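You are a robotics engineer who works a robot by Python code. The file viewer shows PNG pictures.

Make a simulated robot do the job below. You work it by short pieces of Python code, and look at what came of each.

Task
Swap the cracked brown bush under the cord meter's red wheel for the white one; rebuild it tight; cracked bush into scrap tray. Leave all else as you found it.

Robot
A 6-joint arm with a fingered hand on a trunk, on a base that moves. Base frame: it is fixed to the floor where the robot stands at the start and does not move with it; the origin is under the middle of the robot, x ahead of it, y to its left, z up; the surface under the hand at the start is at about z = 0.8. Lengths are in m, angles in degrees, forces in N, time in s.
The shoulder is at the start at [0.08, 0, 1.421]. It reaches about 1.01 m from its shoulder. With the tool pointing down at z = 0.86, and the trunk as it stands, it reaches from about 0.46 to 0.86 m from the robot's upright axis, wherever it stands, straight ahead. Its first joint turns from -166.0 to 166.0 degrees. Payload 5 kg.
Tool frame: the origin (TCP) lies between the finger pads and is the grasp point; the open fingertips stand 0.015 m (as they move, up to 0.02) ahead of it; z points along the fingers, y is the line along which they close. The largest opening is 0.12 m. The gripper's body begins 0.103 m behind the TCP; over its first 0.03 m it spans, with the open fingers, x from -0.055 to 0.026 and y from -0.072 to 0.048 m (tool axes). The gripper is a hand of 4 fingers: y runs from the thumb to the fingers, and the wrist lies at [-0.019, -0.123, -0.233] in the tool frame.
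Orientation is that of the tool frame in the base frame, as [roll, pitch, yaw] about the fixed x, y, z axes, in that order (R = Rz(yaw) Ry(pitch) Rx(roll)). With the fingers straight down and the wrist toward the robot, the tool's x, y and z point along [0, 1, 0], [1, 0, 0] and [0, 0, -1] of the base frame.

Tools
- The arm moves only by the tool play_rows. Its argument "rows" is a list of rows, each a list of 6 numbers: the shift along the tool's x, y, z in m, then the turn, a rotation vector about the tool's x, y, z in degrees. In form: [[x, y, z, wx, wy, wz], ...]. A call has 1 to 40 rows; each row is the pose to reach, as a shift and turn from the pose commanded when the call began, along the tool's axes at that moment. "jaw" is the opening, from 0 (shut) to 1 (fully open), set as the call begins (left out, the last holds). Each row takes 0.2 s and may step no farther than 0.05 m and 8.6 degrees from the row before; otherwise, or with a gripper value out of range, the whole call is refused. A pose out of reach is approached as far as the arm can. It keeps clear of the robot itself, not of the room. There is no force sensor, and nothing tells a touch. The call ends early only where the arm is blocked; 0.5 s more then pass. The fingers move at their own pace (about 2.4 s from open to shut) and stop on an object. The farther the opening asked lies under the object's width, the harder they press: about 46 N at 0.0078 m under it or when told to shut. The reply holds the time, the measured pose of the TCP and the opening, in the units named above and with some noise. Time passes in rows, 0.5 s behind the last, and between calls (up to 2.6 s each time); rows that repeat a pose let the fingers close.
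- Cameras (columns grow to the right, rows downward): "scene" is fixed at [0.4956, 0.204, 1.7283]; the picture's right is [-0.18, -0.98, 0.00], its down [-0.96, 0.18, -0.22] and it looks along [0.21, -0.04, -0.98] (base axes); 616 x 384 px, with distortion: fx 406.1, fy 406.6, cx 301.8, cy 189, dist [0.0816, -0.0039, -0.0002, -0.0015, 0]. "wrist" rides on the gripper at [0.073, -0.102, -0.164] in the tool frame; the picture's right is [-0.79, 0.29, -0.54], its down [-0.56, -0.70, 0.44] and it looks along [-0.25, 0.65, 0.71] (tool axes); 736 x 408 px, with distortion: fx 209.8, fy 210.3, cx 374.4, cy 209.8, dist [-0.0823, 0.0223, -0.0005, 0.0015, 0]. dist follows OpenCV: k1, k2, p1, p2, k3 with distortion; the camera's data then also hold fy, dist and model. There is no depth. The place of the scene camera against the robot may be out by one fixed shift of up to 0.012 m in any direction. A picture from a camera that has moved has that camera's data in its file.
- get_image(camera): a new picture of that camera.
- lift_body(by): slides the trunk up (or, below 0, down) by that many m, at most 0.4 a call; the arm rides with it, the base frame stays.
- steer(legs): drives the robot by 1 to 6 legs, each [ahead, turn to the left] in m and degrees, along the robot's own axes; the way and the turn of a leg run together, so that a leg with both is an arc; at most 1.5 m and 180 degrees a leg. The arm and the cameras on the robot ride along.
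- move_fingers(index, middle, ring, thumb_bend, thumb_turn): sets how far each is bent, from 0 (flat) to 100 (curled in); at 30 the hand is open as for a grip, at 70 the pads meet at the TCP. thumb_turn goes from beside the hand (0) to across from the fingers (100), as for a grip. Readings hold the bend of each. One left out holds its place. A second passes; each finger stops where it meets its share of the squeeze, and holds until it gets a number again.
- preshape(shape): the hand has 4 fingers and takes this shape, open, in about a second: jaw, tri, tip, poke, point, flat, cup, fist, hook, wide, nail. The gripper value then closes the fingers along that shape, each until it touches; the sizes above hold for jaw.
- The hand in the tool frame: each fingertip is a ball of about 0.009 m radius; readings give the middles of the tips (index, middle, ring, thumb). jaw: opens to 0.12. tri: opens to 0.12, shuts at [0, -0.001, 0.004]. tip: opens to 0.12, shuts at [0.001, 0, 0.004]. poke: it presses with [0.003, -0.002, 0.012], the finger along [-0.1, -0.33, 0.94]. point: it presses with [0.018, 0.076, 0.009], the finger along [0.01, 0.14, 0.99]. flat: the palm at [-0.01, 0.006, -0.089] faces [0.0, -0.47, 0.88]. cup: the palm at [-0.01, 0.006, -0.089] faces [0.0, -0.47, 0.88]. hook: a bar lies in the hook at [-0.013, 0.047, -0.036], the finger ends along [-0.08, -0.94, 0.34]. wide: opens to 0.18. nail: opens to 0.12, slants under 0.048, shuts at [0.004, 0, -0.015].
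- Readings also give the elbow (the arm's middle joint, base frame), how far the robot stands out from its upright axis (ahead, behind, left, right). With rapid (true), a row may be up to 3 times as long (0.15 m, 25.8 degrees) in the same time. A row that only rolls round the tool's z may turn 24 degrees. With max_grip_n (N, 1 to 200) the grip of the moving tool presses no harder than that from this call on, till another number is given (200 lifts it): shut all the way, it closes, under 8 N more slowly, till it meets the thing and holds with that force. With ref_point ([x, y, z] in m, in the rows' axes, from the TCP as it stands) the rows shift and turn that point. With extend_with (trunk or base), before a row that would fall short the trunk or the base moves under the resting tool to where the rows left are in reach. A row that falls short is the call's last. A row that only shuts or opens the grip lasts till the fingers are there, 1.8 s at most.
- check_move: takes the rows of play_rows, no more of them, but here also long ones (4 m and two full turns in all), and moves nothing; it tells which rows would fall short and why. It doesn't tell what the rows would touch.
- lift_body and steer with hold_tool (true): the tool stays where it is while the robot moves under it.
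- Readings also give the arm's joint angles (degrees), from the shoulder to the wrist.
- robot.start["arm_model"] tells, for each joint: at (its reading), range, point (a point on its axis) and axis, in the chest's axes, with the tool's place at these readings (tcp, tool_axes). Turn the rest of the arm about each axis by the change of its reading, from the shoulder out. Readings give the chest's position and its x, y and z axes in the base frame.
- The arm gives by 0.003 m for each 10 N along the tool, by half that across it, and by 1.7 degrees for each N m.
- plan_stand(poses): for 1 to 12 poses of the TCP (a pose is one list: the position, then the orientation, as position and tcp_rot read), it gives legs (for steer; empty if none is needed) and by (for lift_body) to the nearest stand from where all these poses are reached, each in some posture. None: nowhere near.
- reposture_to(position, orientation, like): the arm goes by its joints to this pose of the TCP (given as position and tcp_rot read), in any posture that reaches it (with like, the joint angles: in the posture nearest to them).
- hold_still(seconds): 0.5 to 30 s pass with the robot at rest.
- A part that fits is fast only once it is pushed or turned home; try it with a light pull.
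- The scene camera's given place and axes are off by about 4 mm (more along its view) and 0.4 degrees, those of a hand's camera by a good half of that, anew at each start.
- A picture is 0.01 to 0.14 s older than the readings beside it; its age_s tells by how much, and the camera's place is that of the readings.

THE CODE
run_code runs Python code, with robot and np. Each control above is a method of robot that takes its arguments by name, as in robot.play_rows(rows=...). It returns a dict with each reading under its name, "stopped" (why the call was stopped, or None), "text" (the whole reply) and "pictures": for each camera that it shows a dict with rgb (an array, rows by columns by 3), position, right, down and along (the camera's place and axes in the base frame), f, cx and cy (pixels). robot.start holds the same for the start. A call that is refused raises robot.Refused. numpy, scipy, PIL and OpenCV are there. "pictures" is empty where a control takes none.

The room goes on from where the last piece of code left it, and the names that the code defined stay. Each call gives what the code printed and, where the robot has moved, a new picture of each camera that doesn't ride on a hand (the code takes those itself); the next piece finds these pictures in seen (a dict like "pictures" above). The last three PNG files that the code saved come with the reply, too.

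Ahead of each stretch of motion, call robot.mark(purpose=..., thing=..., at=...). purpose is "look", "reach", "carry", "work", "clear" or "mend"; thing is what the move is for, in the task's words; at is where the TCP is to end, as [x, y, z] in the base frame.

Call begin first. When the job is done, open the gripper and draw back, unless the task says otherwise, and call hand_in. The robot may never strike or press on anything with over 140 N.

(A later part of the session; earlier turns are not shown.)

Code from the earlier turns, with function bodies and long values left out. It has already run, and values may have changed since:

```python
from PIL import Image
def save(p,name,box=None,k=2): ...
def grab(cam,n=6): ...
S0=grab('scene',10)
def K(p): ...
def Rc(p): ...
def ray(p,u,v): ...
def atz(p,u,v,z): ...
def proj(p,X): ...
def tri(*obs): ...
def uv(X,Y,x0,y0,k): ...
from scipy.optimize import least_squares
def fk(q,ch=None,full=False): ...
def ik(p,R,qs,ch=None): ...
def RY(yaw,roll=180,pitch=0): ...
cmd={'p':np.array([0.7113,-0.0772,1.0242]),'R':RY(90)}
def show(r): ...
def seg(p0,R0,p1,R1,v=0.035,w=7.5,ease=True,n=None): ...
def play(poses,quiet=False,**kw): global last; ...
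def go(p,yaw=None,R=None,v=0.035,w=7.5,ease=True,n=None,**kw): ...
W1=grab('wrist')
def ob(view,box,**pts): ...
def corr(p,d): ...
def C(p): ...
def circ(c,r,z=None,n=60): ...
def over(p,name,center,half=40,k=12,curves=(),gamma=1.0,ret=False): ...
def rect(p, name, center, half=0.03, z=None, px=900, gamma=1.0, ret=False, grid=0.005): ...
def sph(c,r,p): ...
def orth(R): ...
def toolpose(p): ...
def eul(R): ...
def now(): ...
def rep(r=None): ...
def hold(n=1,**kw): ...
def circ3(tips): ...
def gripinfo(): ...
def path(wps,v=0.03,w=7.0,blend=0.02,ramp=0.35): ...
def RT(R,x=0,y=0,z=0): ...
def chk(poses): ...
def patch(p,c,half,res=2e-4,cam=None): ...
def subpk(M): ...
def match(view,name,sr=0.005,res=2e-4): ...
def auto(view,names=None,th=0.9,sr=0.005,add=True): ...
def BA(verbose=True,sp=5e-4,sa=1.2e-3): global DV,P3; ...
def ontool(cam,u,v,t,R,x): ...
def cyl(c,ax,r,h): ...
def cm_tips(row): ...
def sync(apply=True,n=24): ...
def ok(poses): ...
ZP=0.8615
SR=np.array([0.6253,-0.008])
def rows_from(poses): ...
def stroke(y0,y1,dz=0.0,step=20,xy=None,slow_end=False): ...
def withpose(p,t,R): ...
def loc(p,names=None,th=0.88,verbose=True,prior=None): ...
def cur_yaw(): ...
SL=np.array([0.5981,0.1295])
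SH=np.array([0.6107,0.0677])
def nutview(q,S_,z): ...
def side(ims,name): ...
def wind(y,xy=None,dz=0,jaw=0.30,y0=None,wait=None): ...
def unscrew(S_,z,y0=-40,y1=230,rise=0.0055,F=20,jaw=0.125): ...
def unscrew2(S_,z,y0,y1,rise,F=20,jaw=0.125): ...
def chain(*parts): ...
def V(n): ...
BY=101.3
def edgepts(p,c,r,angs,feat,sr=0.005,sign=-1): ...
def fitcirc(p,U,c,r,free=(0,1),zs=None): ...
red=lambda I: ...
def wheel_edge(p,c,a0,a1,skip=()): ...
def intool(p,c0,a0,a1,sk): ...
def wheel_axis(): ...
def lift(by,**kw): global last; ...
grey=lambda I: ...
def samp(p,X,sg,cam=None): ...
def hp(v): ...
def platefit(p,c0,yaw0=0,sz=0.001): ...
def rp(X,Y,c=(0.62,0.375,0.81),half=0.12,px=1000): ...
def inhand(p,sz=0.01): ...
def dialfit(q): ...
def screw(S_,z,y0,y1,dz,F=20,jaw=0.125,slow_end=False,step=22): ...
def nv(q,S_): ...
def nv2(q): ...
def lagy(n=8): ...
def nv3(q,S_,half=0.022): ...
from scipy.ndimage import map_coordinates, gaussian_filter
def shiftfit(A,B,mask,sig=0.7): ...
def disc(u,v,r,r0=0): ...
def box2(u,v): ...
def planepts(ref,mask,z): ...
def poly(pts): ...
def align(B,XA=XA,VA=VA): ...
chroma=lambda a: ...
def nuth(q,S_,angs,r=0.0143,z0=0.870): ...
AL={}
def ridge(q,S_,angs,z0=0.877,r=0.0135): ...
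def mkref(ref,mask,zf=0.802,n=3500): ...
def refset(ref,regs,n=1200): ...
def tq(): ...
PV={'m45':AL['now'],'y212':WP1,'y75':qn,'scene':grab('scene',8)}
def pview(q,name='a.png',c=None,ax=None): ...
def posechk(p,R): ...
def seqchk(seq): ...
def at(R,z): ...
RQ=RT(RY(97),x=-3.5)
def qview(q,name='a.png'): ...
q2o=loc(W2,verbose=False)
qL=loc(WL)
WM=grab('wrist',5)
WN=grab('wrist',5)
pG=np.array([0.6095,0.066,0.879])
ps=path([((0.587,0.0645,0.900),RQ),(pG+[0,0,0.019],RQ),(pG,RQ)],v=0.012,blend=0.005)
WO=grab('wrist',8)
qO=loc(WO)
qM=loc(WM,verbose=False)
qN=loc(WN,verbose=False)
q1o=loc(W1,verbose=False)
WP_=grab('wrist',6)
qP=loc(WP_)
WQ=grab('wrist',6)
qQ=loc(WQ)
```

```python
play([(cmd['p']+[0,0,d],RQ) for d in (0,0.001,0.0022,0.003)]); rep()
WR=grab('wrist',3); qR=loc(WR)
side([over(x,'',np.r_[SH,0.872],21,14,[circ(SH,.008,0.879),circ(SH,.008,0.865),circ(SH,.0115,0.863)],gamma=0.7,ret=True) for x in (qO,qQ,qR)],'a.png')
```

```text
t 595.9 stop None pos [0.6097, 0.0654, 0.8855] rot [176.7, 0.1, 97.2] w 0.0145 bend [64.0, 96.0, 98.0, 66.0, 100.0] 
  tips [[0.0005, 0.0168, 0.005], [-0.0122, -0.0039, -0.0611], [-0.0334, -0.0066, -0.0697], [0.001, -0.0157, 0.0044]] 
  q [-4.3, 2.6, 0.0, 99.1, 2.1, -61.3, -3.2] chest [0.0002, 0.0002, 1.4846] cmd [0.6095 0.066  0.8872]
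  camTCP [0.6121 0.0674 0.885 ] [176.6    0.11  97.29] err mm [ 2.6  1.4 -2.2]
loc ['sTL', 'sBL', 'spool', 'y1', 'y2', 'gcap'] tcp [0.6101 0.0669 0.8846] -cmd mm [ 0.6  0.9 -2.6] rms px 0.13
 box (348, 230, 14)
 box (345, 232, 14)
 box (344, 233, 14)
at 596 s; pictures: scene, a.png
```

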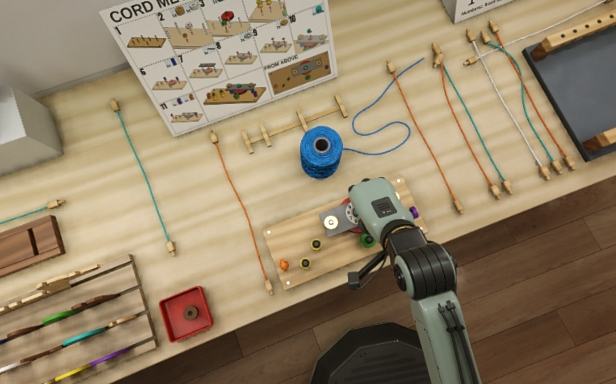

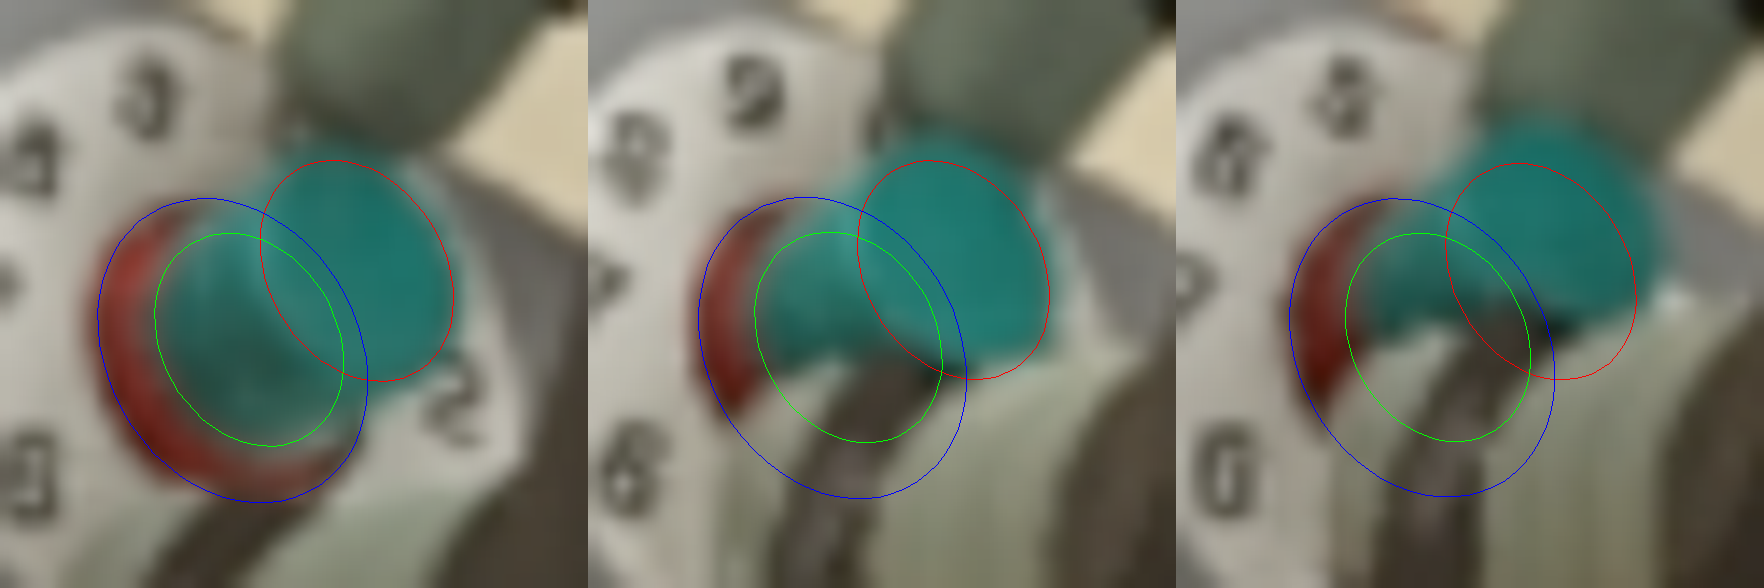

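```python
cw_=np.r_[SH+[-0.035,0],0.845]
side([over(x,'',cw_,42,7,[circ(SH,.042,0.845),circ(SH,.042,0.835)],gamma=0.6,ret=True) for x in (qO,qQ,qR)],'a.png')
side([rect(x,'',np.r_[SH+[-0.02,0.005],0.846],0.036,px=590,ret=True,grid=0.004,gamma=0.6) for x in (qO,qQ,qR)],'b.png')
```

```text
box (298, 245, 7)
 box (296, 247, 7)
 box (296, 247, 7)
at 596 s; pictures: a.png, b.png
```

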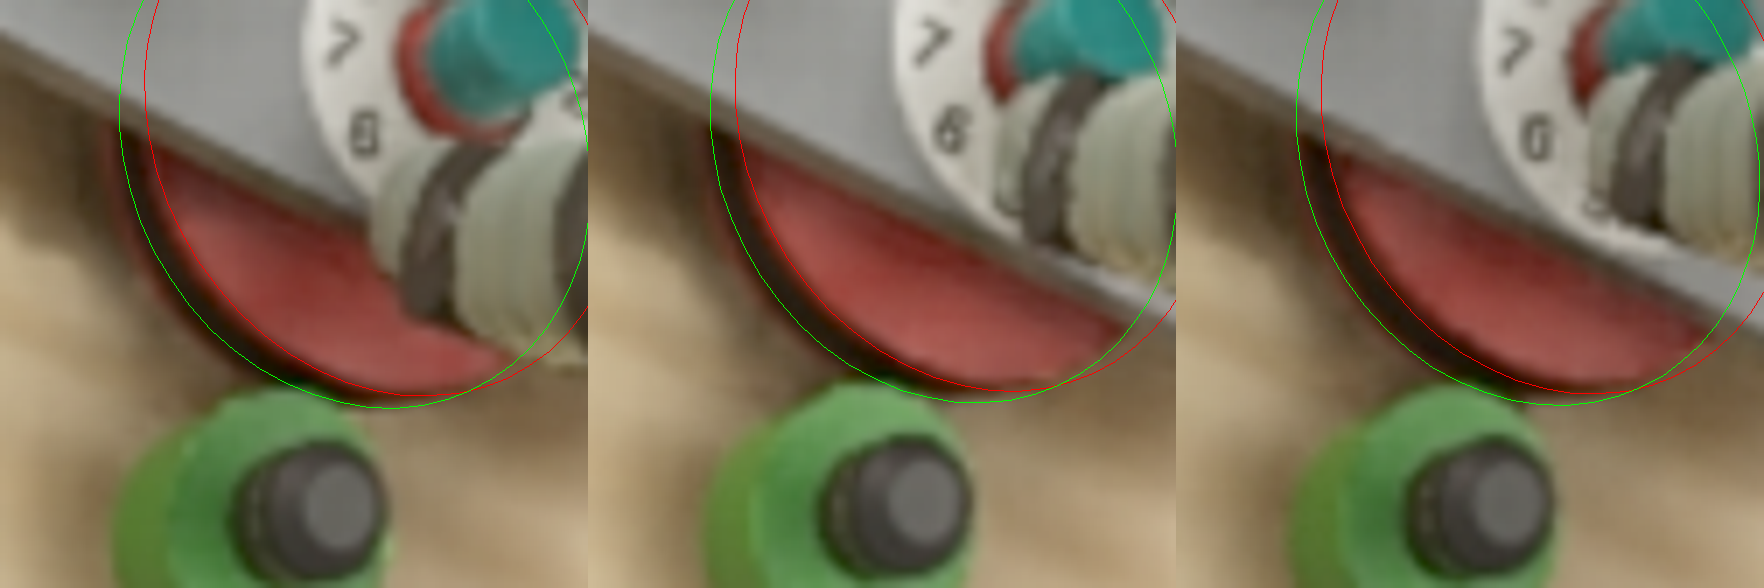

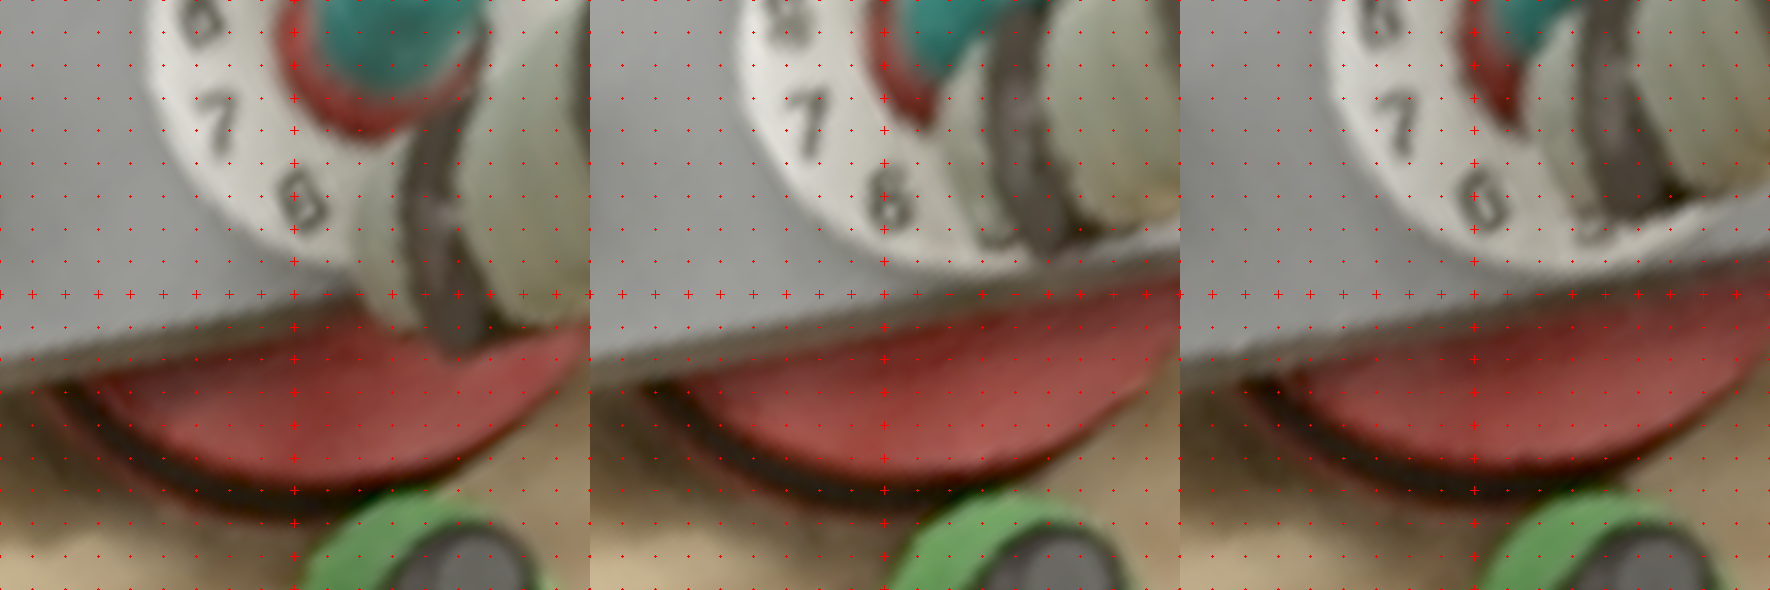

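```python
go(cmd['p']+[0,0,-0.0052],n=3); rep()
robot.mark(purpose='clear',thing='pointer',at=[0.56,0.02,1.0])
r=hold(1,jaw=0.35); 
WS=grab('wrist',6); qS=loc(WS)
side([over(x,'',np.r_[SH,0.872],21,14,[circ(SH,.008,0.879),circ(SH,.008,0.865),circ(SH,.0115,0.863)],gamma=0.7,ret=True) for x in (q2o,qO,qS)],'a.png')
side([rect(x,'',np.r_[SH+[-0.02,0.005],0.846],0.036,px=590,ret=True,grid=0.004,gamma=0.6) for x in (q2o,qO,qS)],'b.png')
```

```text
t 596.8 stop None pos [0.6096, 0.0656, 0.8822] rot [176.4, 0.1, 97.1] w 0.0145 bend [64.0, 96.0, 98.0, 66.0, 100.0] 
  tips [[0.0005, 0.0168, 0.005], [-0.0122, -0.0039, -0.0611], [-0.0334, -0.0066, -0.0697], [0.001, -0.0157, 0.0044]] 
  q [-4.3, 2.5, 0.0, 98.5, 2.1, -60.5, -3.2] chest [-0.0005, -0.0001, 1.4839] cmd [0.6095 0.066  0.882 ]
  camTCP [0.6091 0.0658 0.8809] [176.63   0.11  97.17] err mm [-0.4 -0.2 -1.1]
t 598.2 stop None pos [0.6093, 0.0663, 0.8795] rot [176.6, 0.0, 97.3] w 0.0405 bend [55.0, 93.0, 95.0, 56.0, 100.0] 
  tips [[-0.0002, 0.0306, 0.0059], [-0.011, -0.0038, -0.0561], [-0.0329, -0.0075, -0.0663], [0.0, -0.0308, 0.0042]] 
  q [-4.3, 2.5, 0.0, 98.3, 2.1, -60.4, -3.2] chest [0.0002, 0.0004, 1.4845] cmd [0.6095 0.066  0.882 ]
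loc ['sTL', 'sBL', 'spool', 'y1', 'y2', 'gcap'] tcp [0.6104 0.0669 0.8792] -cmd mm [ 0.9  0.9 -2.8] rms px 0.13
 box (348, 234, 14)
 box (348, 230, 14)
 box (347, 231, 14)
at 598 s; pictures: scene, a.png, b.png
```

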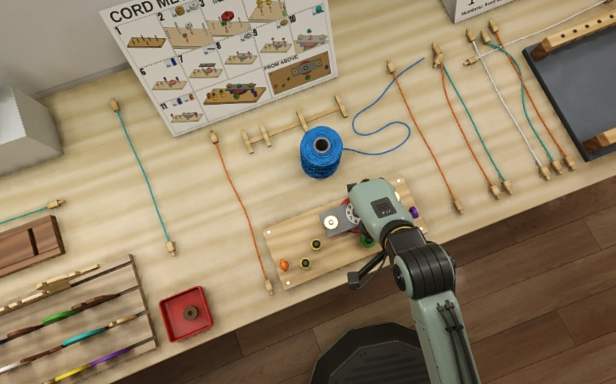

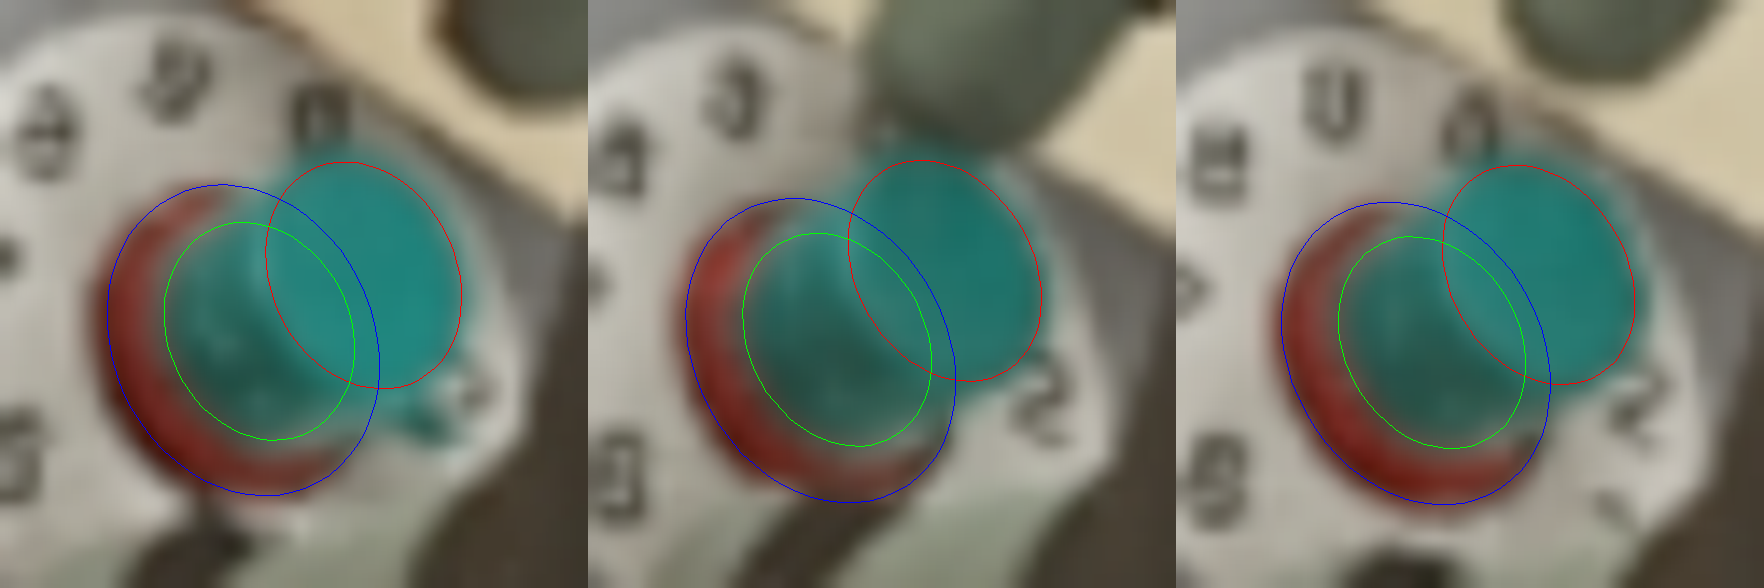

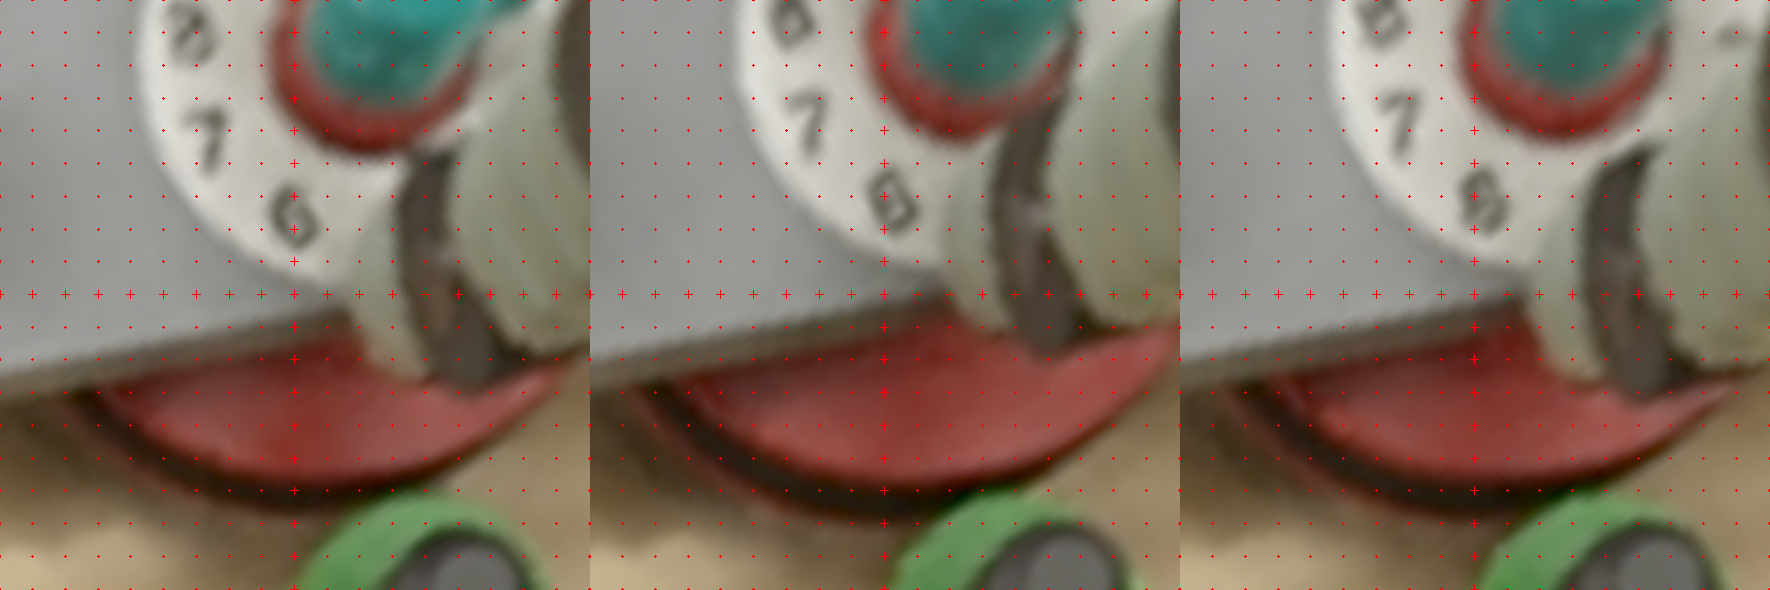

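```python
robot.mark(purpose='clear',thing='cord meter',at=[0.52,-0.10,1.03])
ps=path([(cmd['p']+[0,0,0.035],RQ),((0.612,0.0615,0.976),RY(102))],v=0.025,blend=0.02); assert ok(ps); play(ps,jaw=0.55)
WT=grab('wrist',10); qT=loc(WT)
side([over(x,'',np.r_[SH,0.86],75,6,[],gamma=0.8,ret=True) for x in (q1o,qT)],'a.png')
side([rect(x,'',np.r_[SH+[0,0.02],ZP],0.07,px=890,ret=True,grid=0.01,gamma=0.8) for x in (q1o,qT)],'b.png')
```

```text
t 600.1 stop None pos [0.6124, 0.0605, 0.9747] rot [-179.8, -0.1, 102.0] w 0.064 bend [48.0, 93.0, 95.0, 49.0, 100.0] 
  tips [[0.0001, 0.0419, 0.0046], [-0.011, -0.0038, -0.0561], [-0.0331, -0.0089, -0.0641], [0.0001, -0.0429, 0.0043]] 
  q [-2.2, 8.3, 0.0, 108.7, 6.0, -80.7, -8.8] chest [0.0003, 0.0004, 1.4845] cmd [0.612  0.0615 0.976 ]
loc ['sTL', 'sBL', 'sBR', 'spool', 'y1', 'y2', 'gcap'] tcp [0.6135 0.0624 0.9733] -cmd mm [ 1.5  0.9 -2.7] rms px 0.11
 box (249, 198, 6)
 box (249, 199, 6)
at 600 s; pictures: scene, a.png, b.png
```

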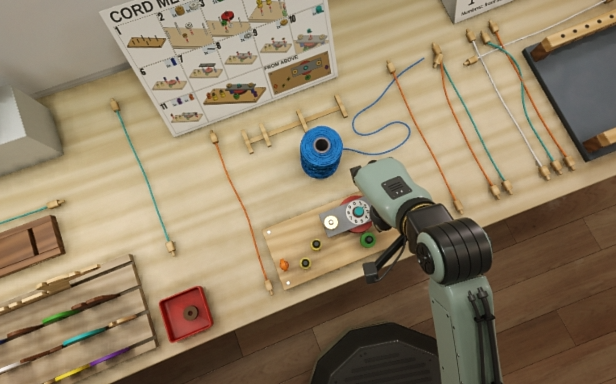

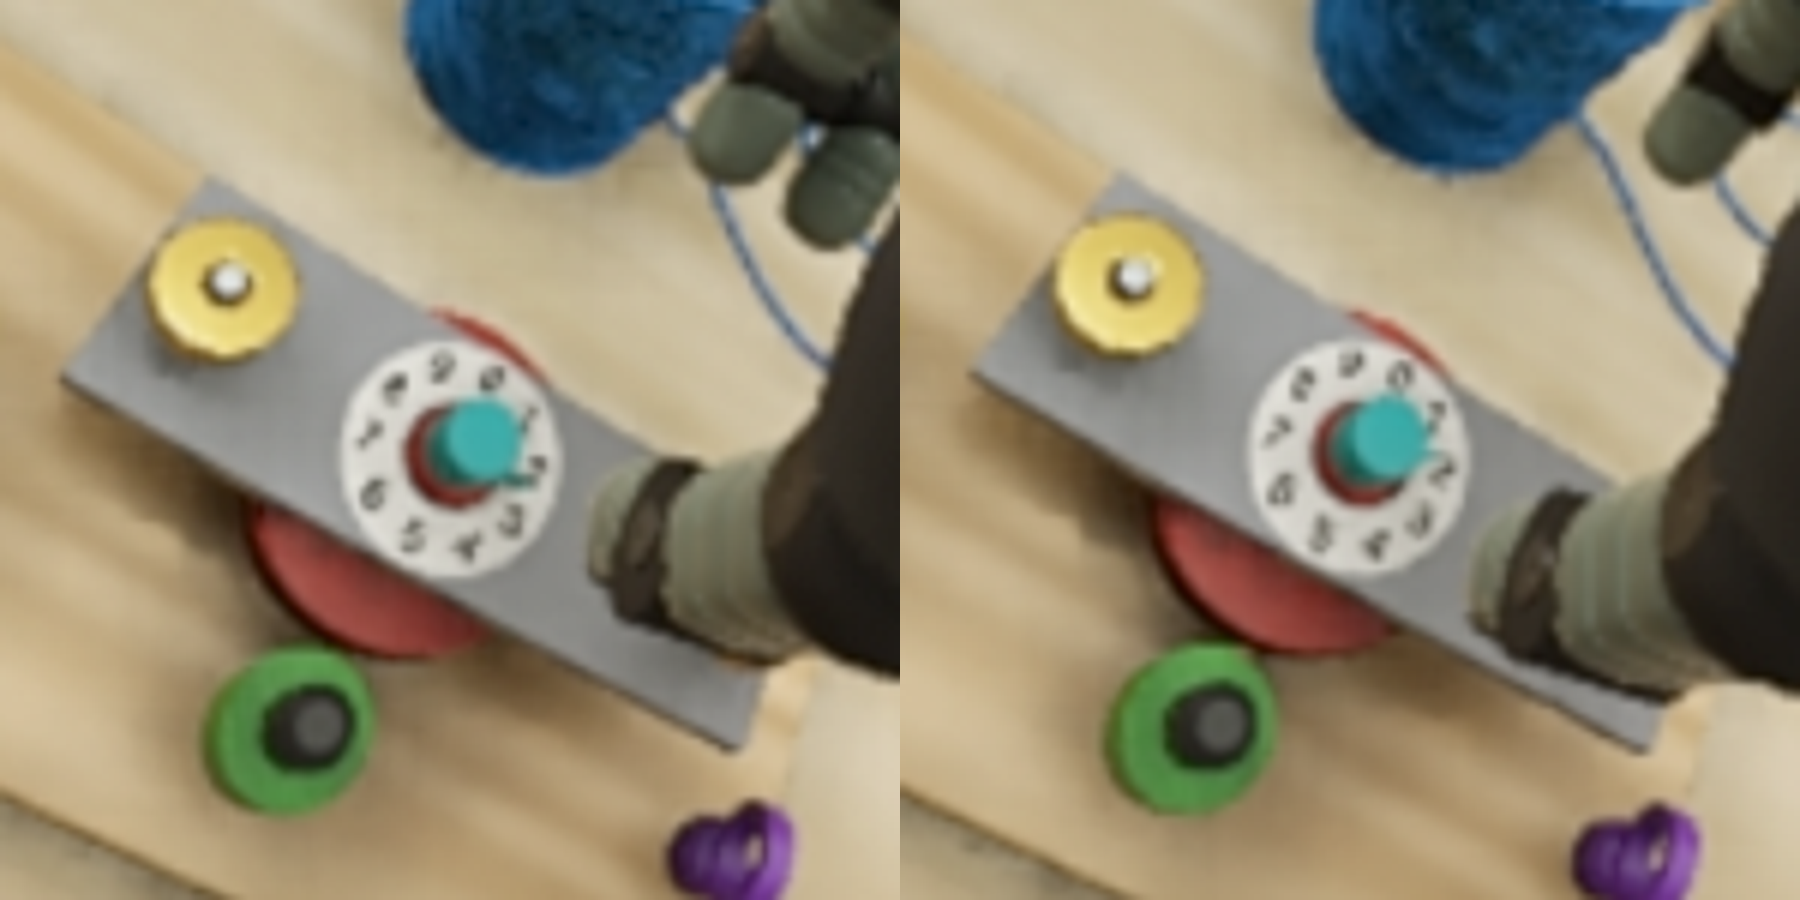

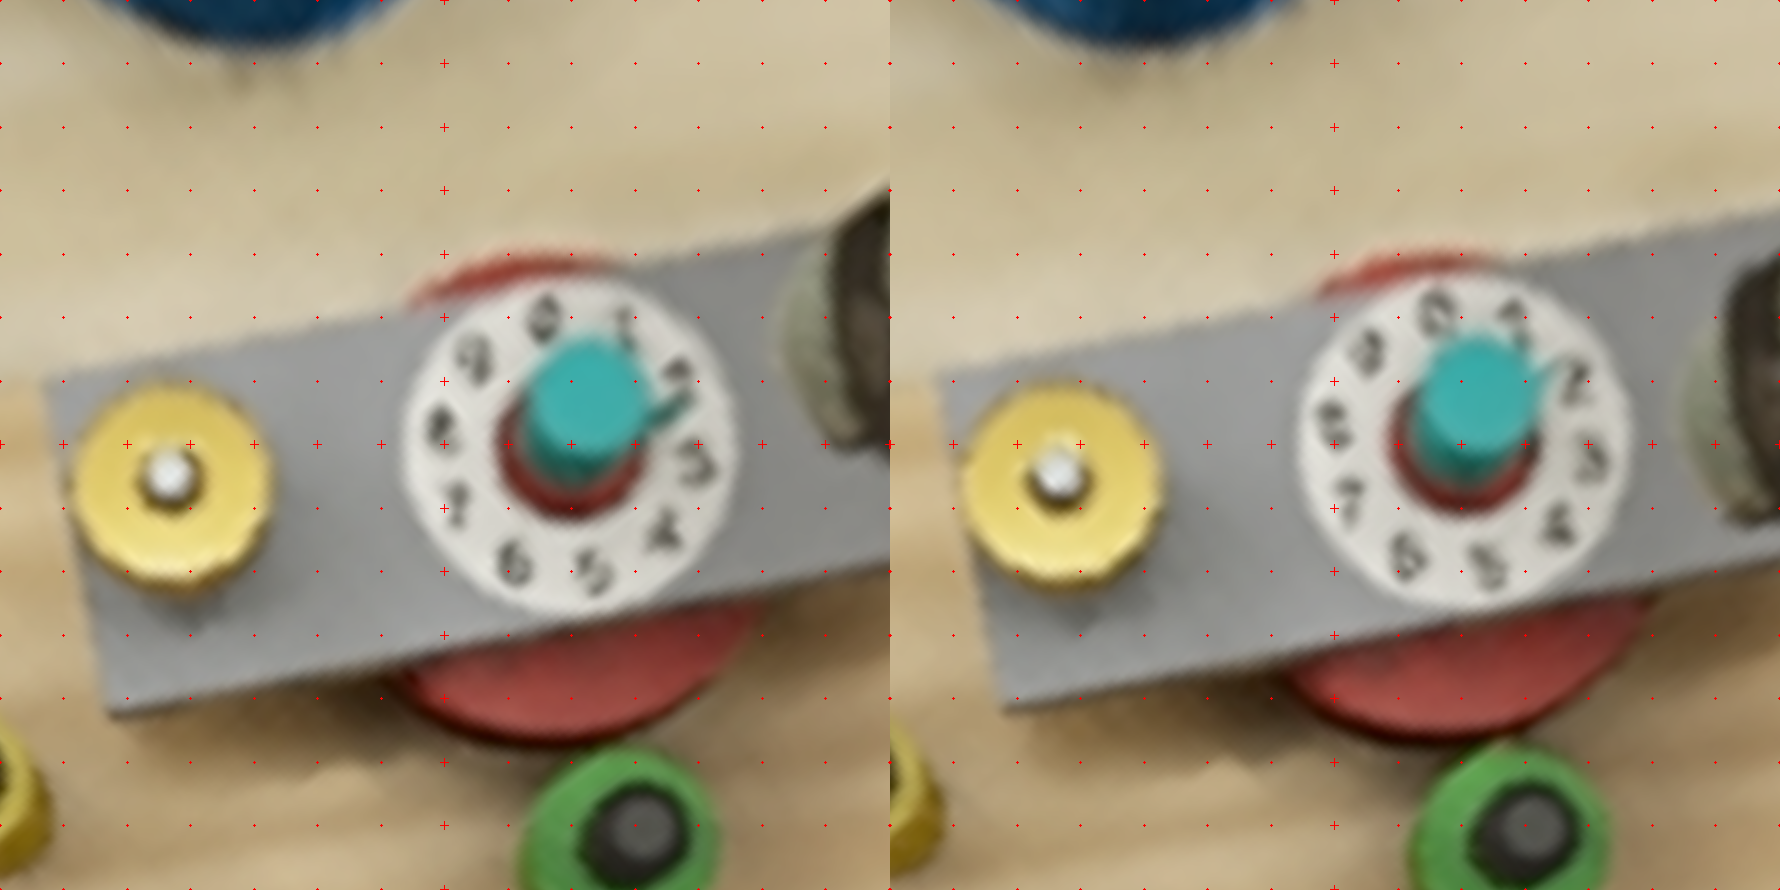

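```python
ps=path([((0.56,-0.03,1.02),RY(96)),((0.50,-0.12,1.03),RY(90))],v=0.035,blend=0.03); assert ok(ps); play(ps,jaw=1.0,max_grip_n=200)
SF=grab('scene',12)
side([Image.fromarray(x['rgb']).resize((900,561),Image.LANCZOS) for x in (S0,SF)],'a.png')
d=np.abs(gaussian_filter(SF['rgb'].astype(float),(0.7,0.7,0))-gaussian_filter(S0['rgb'].astype(float),(0.7,0.7,0))).max(2)
Image.fromarray(np.clip(d*4,0,255).astype(np.uint8)).resize((1540,960),Image.BICUBIC).save('b.png')
side([rect(x,'',np.r_[SH,ZP],0.11,px=890,ret=True,grid=0.02) for x in (S0,SF)],'c.png')
# plate offset from three pairs of views
def dialshift(A,B):
    g=np.linspace(-0.026,0.026,53); X=np.array([(SH[0]+a,SH[1]+b,ZP) for a in g for b in g if 0.0145<np.hypot(a,b)<0.028]); return X
Xd=dialshift(None,None)
def samp(P,X):
    U=proj(C(P),X); g=gaussian_filter(P['rgb'].astype(float).mean(2),0.7); v=map_coordinates(g,[U[:,1],U[:,0]],order=3); return v
pairs=[(q1o,qT,Xd[Xd[:,1]>SH[1]-0.005]),(S0,SF,Xd[Xd[:,1]>SH[1]-0.005]),(AL['orig'],AL['now'],Xd[Xd[:,1]>SH[1]-0.002])]
def f(x):
    o=[]
    for A,B,X in pairs:
        a=samp(A,X); b=samp(B,X+x); o.append((a-a.mean())/a.std()-(b-b.mean())/b.std())
    return np.concatenate(o)
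s=least_squares(f,np.zeros(3),x_scale=1e-3,diff_step=None,loss='soft_l1',f_scale=0.3); print('plate offset mm',s.x*1e3)
```

```text
t 602.3 stop None pos [0.5019, -0.1191, 1.0279] rot [179.8, -0.1, 89.9] w 0.1108 bend [31.0, 93.0, 95.0, 34.0, 98.0] 
  tips [[-0.0005, 0.065, 0.0044], [-0.011, -0.0038, -0.0561], [-0.0331, -0.0089, -0.0641], [-0.001, -0.07, 0.0019]] 
  q [25.2, 0.2, 0.0, 128.6, 15.0, -94.3, -19.3] chest [0.0005, 0.0002, 1.4845] cmd [ 0.5  -0.12  1.03]
plate offset mm [ 0.8825 -0.073   1.0406]
at 609 s; pictures: scene, a.png, b.png, c.png
```

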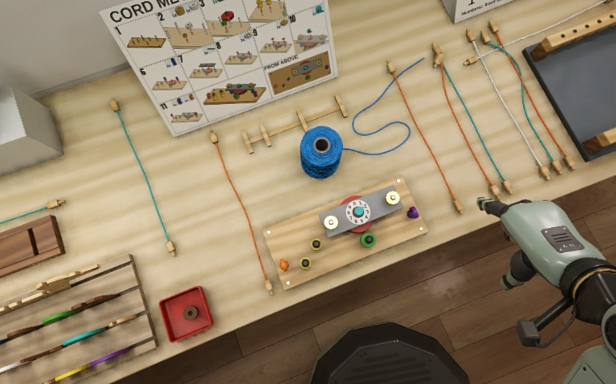

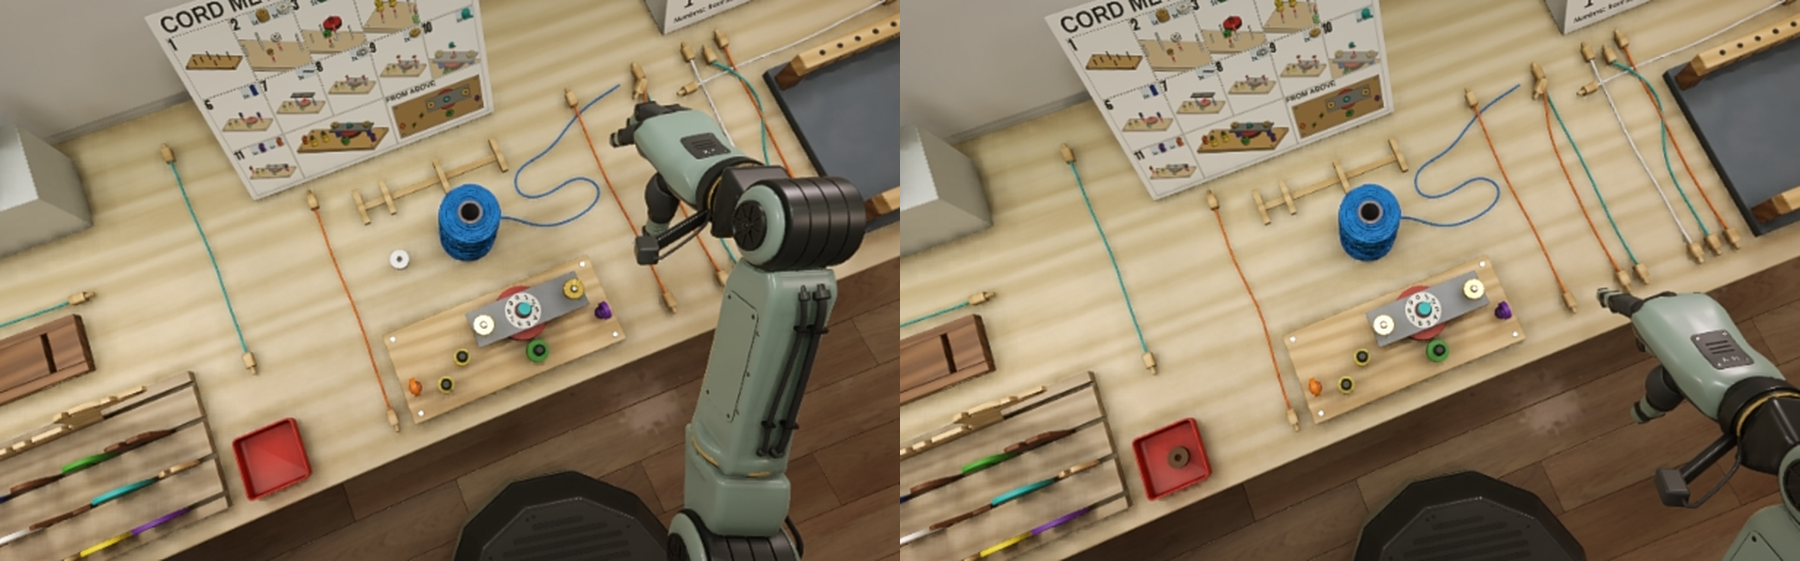

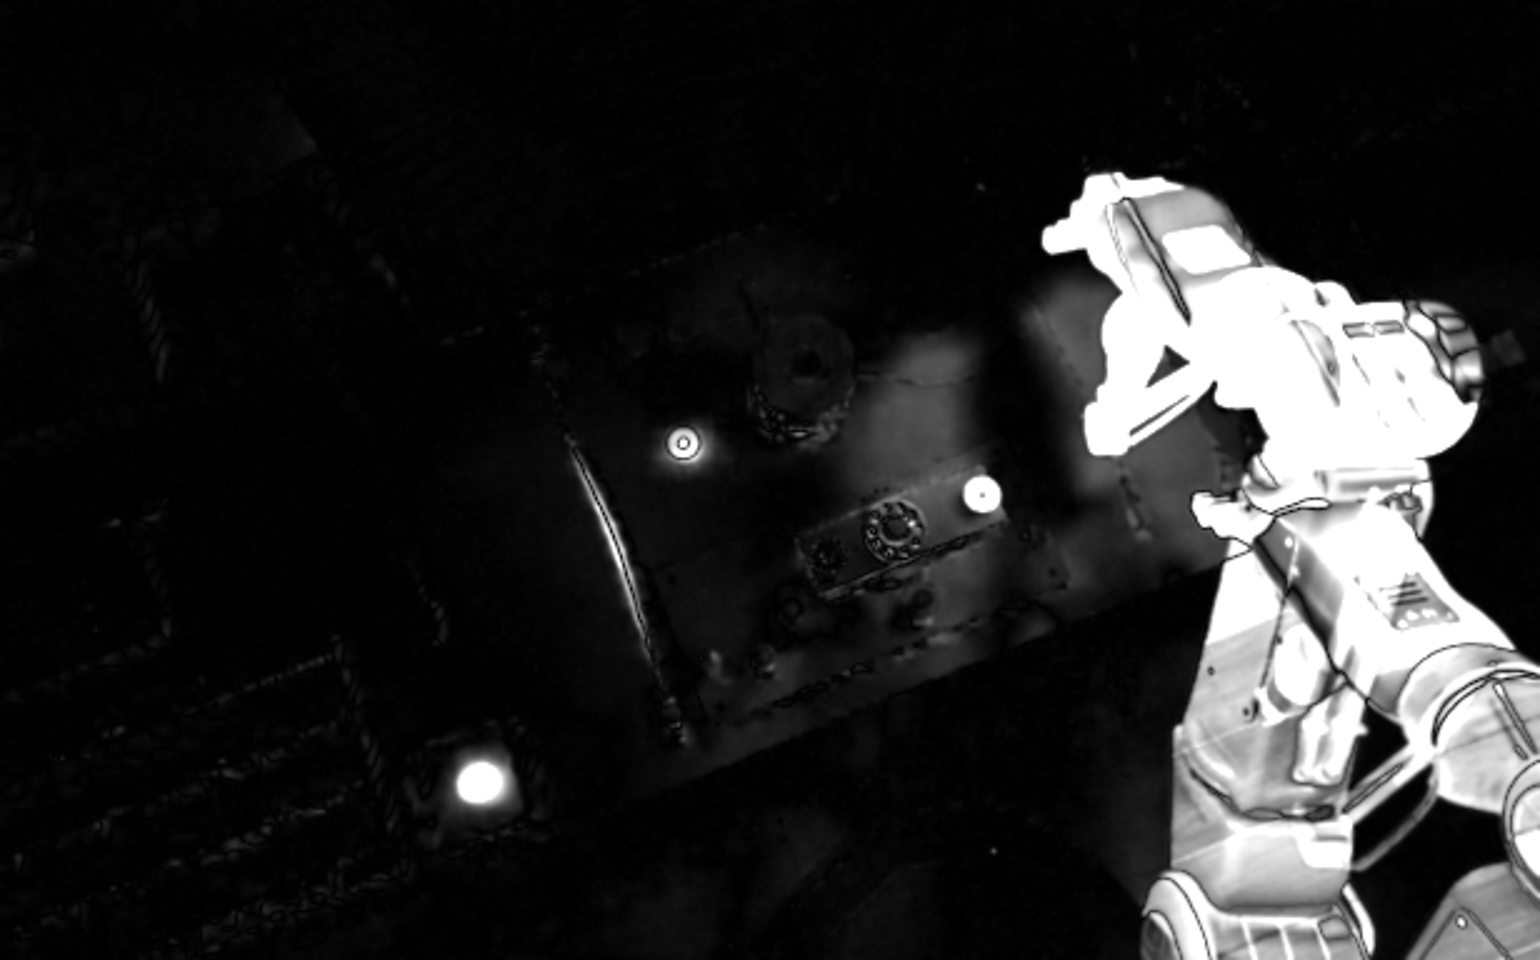

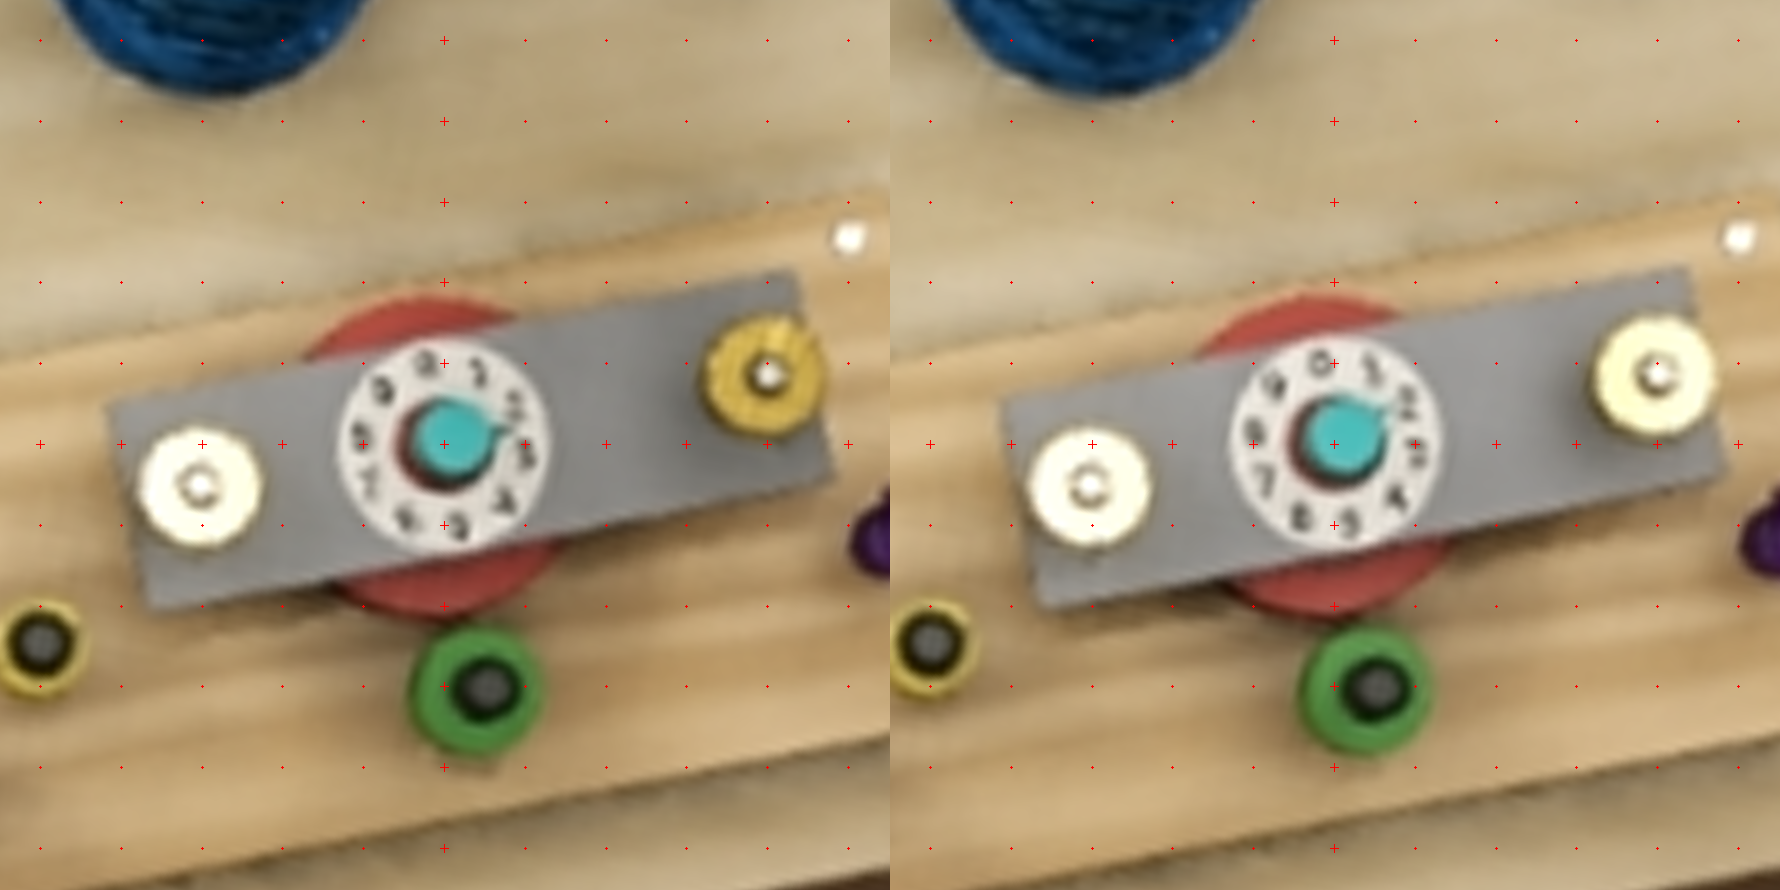

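```python
def app(A,B,X):
    def f(x):
        a=samp(A,X); b=samp(B,X+np.r_[x,0]); return (a-a.mean())/a.std()-(b-b.mean())/b.std()
    best=min((least_squares(f,np.array(x0)*1e-3,x_scale=1e-3,loss='soft_l1',f_scale=0.3) for x0 in ((0,0),(1,0),(0,1),(0,-1),(-1,0))),key=lambda s:s.cost)
    c=X.mean(0); d=c-C(A)['position']; return np.round(best.x*1e3,2),'per mm up',np.round(d[:2]/-d[2],2),round(float(np.std(best.fun)),2)
def patch(c,z,r,r0=0):
    g=np.arange(-r,r+1e-6,0.0007); return np.array([(c[0]+a,c[1]+b,z) for a in g for b in g if r0<=np.hypot(a,b)<=r])
ux=np.array([np.cos(np.radians(BY)),np.sin(np.radians(BY))]); uy=np.array([ux[1],-ux[0]])
for nm,(A,B,X) in zip(('hover','scene','-45'),pairs):
    print(nm,'dial',app(A,B,X))
for nm,A,B in (('hover',q1o,qT),('scene',S0,SF)):
    print(nm,'left stud',app(A,B,patch(SL,0.879,0.008)),'\n   left nut',app(A,B,patch(SL,0.876,0.0165,0.011)),'\n   green cap',app(A,B,patch((0.551,0.056),0.859,0.012)))
    print('   corner near-left',app(A,B,patch(SL+ux*0.018-uy*0.025,ZP,0.008)),'\n   corner far-left',app(A,B,patch(SL+ux*0.018+uy*0.025,ZP,0.008)),'\n   near-right',app(A,B,patch(SR-ux*0.011-uy*0.025,ZP,0.008)))
print('-45 corner far-right',app(AL['orig'],AL['now'],patch(SR-ux*0.011+uy*0.026,ZP,0.007)),'stud',app(AL['orig'],AL['now'],patch(SR,0.879,0.005)),'spacer',app(AL['orig'],AL['now'],patch(SR+uy*0.006,0.816,0.008)))
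side([rect(x,'',np.r_[(SH+SR)/2,ZP],0.065,px=890,ret=True,grid=0.01,gamma=0.8) for x in (AL['orig'],AL['now'])],'a.png')
```

```text
hover dial (array([ 0.96, -0.5 ]), 'per mm up', array([ 0.42, -0.12]), 0.23)
scene dial (array([ 0.96, -0.66]), 'per mm up', array([ 0.13, -0.15]), 0.32)
-45 dial (array([0.41, 0.85]), 'per mm up', array([-0.78,  0.36]), 0.1)
hover left stud (array([ 0.13, -0.03]), 'per mm up', array([0.39, 0.07]), 0.3) 
   left nut (array([ 0.13, -0.02]), 'per mm up', array([0.39, 0.07]), 0.23) 
   green cap (array([ 0.21, -0.02]), 'per mm up', array([ 0.2, -0.2]), 0.13)
   corner near-left (array([ 0.83, -0.89]), 'per mm up', array([0.27, 0.11]), 0.12) 
   corner far-left (array([ 0.64, -0.63]), 'per mm up', array([0.45, 0.14]), 0.09) 
   near-right (array([ 0.67, -0.89]), 'per mm up', array([ 0.39, -0.49]), 0.31)
scene left stud (array([-0.06,  0.08]), 'per mm up', array([ 0.12, -0.09]), 0.2) 
   left nut (array([ 0.03, -0.04]), 'per mm up', array([ 0.12, -0.09]), 0.07) 
   green cap (array([-0.06,  0.12]), 'per mm up', array([ 0.06, -0.17]), 0.07)
   corner near-left (array([0.52, 0.45]), 'per mm up', array([ 0.08, -0.07]), 0.21) 
   corner far-left (array([ 0.11, -0.58]), 'per mm up', array([ 0.14, -0.06]), 0.18) 
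   near-right (array([ 1.41, -2.39]), 'per mm up', array([ 0.12, -0.27]), 0.69)
-45 corner far-right (array([0.26, 1.02]), 'per mm up', array([-0.54, -0.17]), 0.23) stud (array([0.07, 0.02]), 'per mm up', array([-0.77, -0.15]), 0.32) spacer (array([0.14, 0.93]), 'per mm up', array([-0.53, -0.1 ]), 0.16)
at 609 s; pictures: a.png
```

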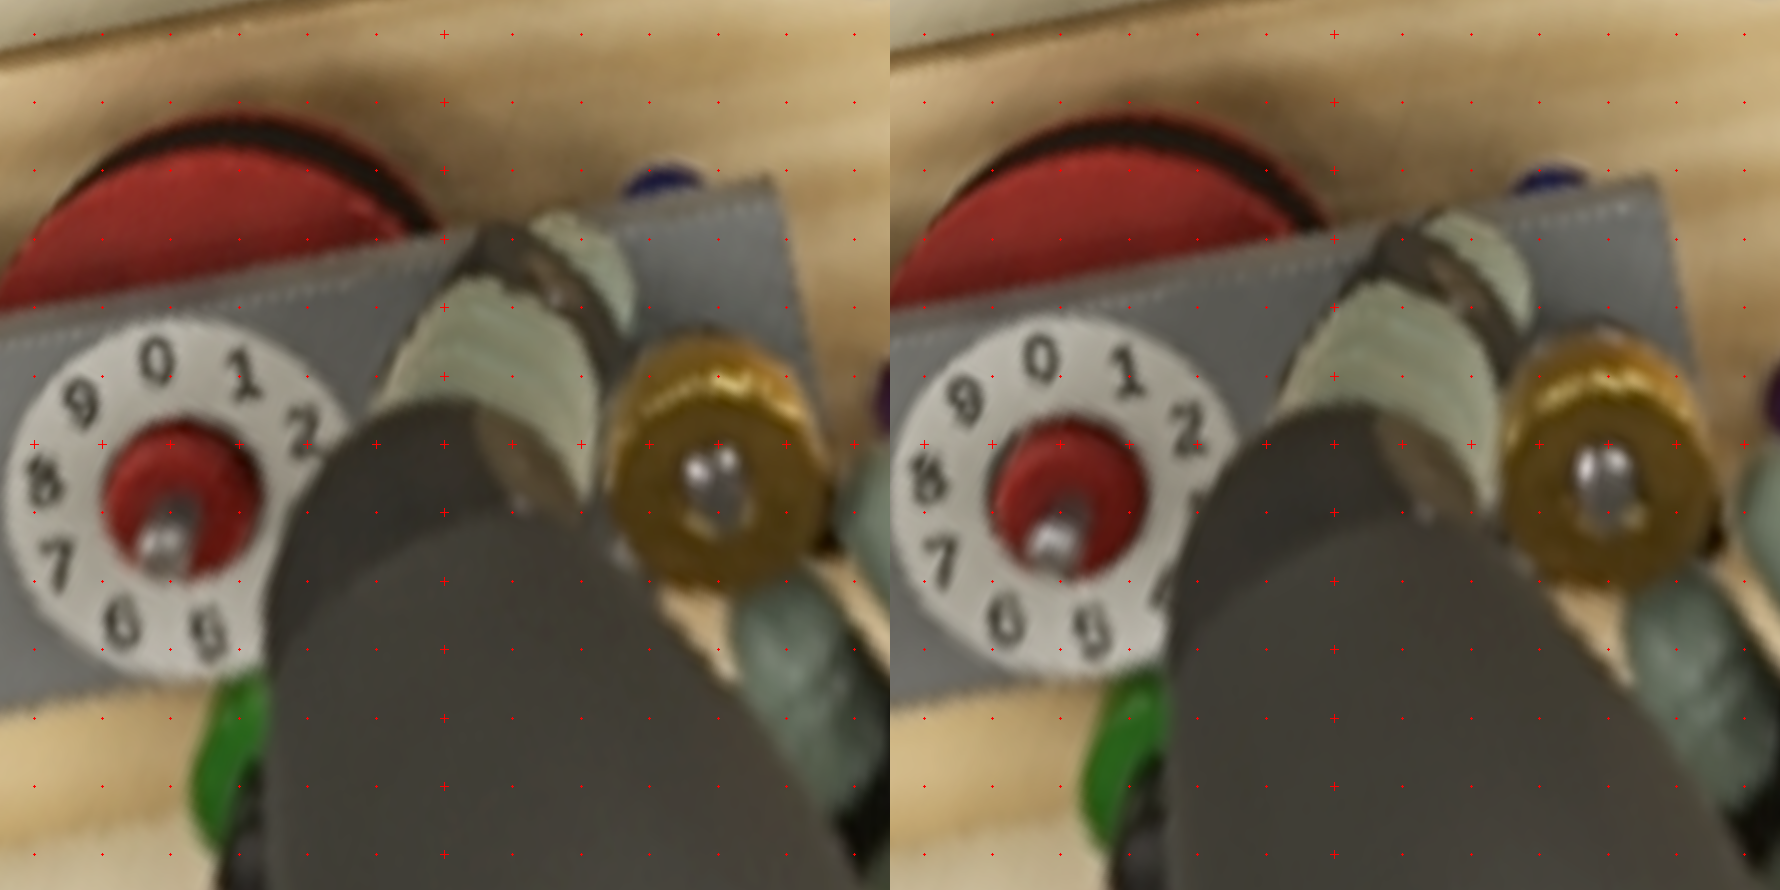

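```python
scn=[(k,v) for k,v in globals().items() if isinstance(v,dict) and 'rgb' in v and v['rgb'].shape[1]==616]
XL=Xd
for k,v in scn:
    r_=app(S0,v,XL); print(k,r_[0],r_[2])
print('scene PV',app(S0,PV['scene'],XL))
side([Image.fromarray(v['rgb']).crop((250,130,470,300)).resize((440,340)) for k,v in scn if k in('S1','S2','S3','S4')],'a.png')
```

```text
S [-0.54 -0.66] [ 0.13 -0.16]
S0 [0. 0.] [ 0.13 -0.16]
S1 [0.   0.31] [ 0.13 -0.16]
S2 [-0.38  1.3 ] [ 0.13 -0.16]
S3 [ 0.08 -0.21] [ 0.13 -0.16]
S4 [ 0.07 -0.21] [ 0.13 -0.16]
S5 [5.43 5.28] [ 0.13 -0.16]
S6 [0.08 0.97] [ 0.13 -0.16]
S7 [-0.47  1.78] [ 0.13 -0.16]
S8 [-1.04  0.54] [ 0.13 -0.16]
S9 [-1.12 -1.29] [ 0.13 -0.16]
S10 [-0.06 -0.13] [ 0.13 -0.16]
S11 [0.5  0.89] [ 0.13 -0.16]
cs [-1.38  5.43] [ 0.13 -0.16]
S12 [1.74 6.55] [ 0.13 -0.16]
S13 [ 2.05 11.8 ] [ 0.13 -0.16]
S14 [ 8.49 21.36] [ 0.13 -0.16]
B [ 0.93 -0.72] [ 0.13 -0.16]
S15 [-3.05 -7.24] [ 0.13 -0.16]
S16 [ 5.14 11.04] [ 0.13 -0.16]
S17 [ 5.2  11.79] [ 0.13 -0.16]
S18 [0.47 6.83] [ 0.13 -0.16]
S19 [1.   0.31] [ 0.13 -0.16]
SF [ 0.93 -0.72] [ 0.13 -0.16]
A [0. 0.] [ 0.13 -0.16]
scene PV (array([-0.48, -0.39]), 'per mm up', array([ 0.13, -0.16]), 0.4)
at 609 s; pictures: a.png
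```

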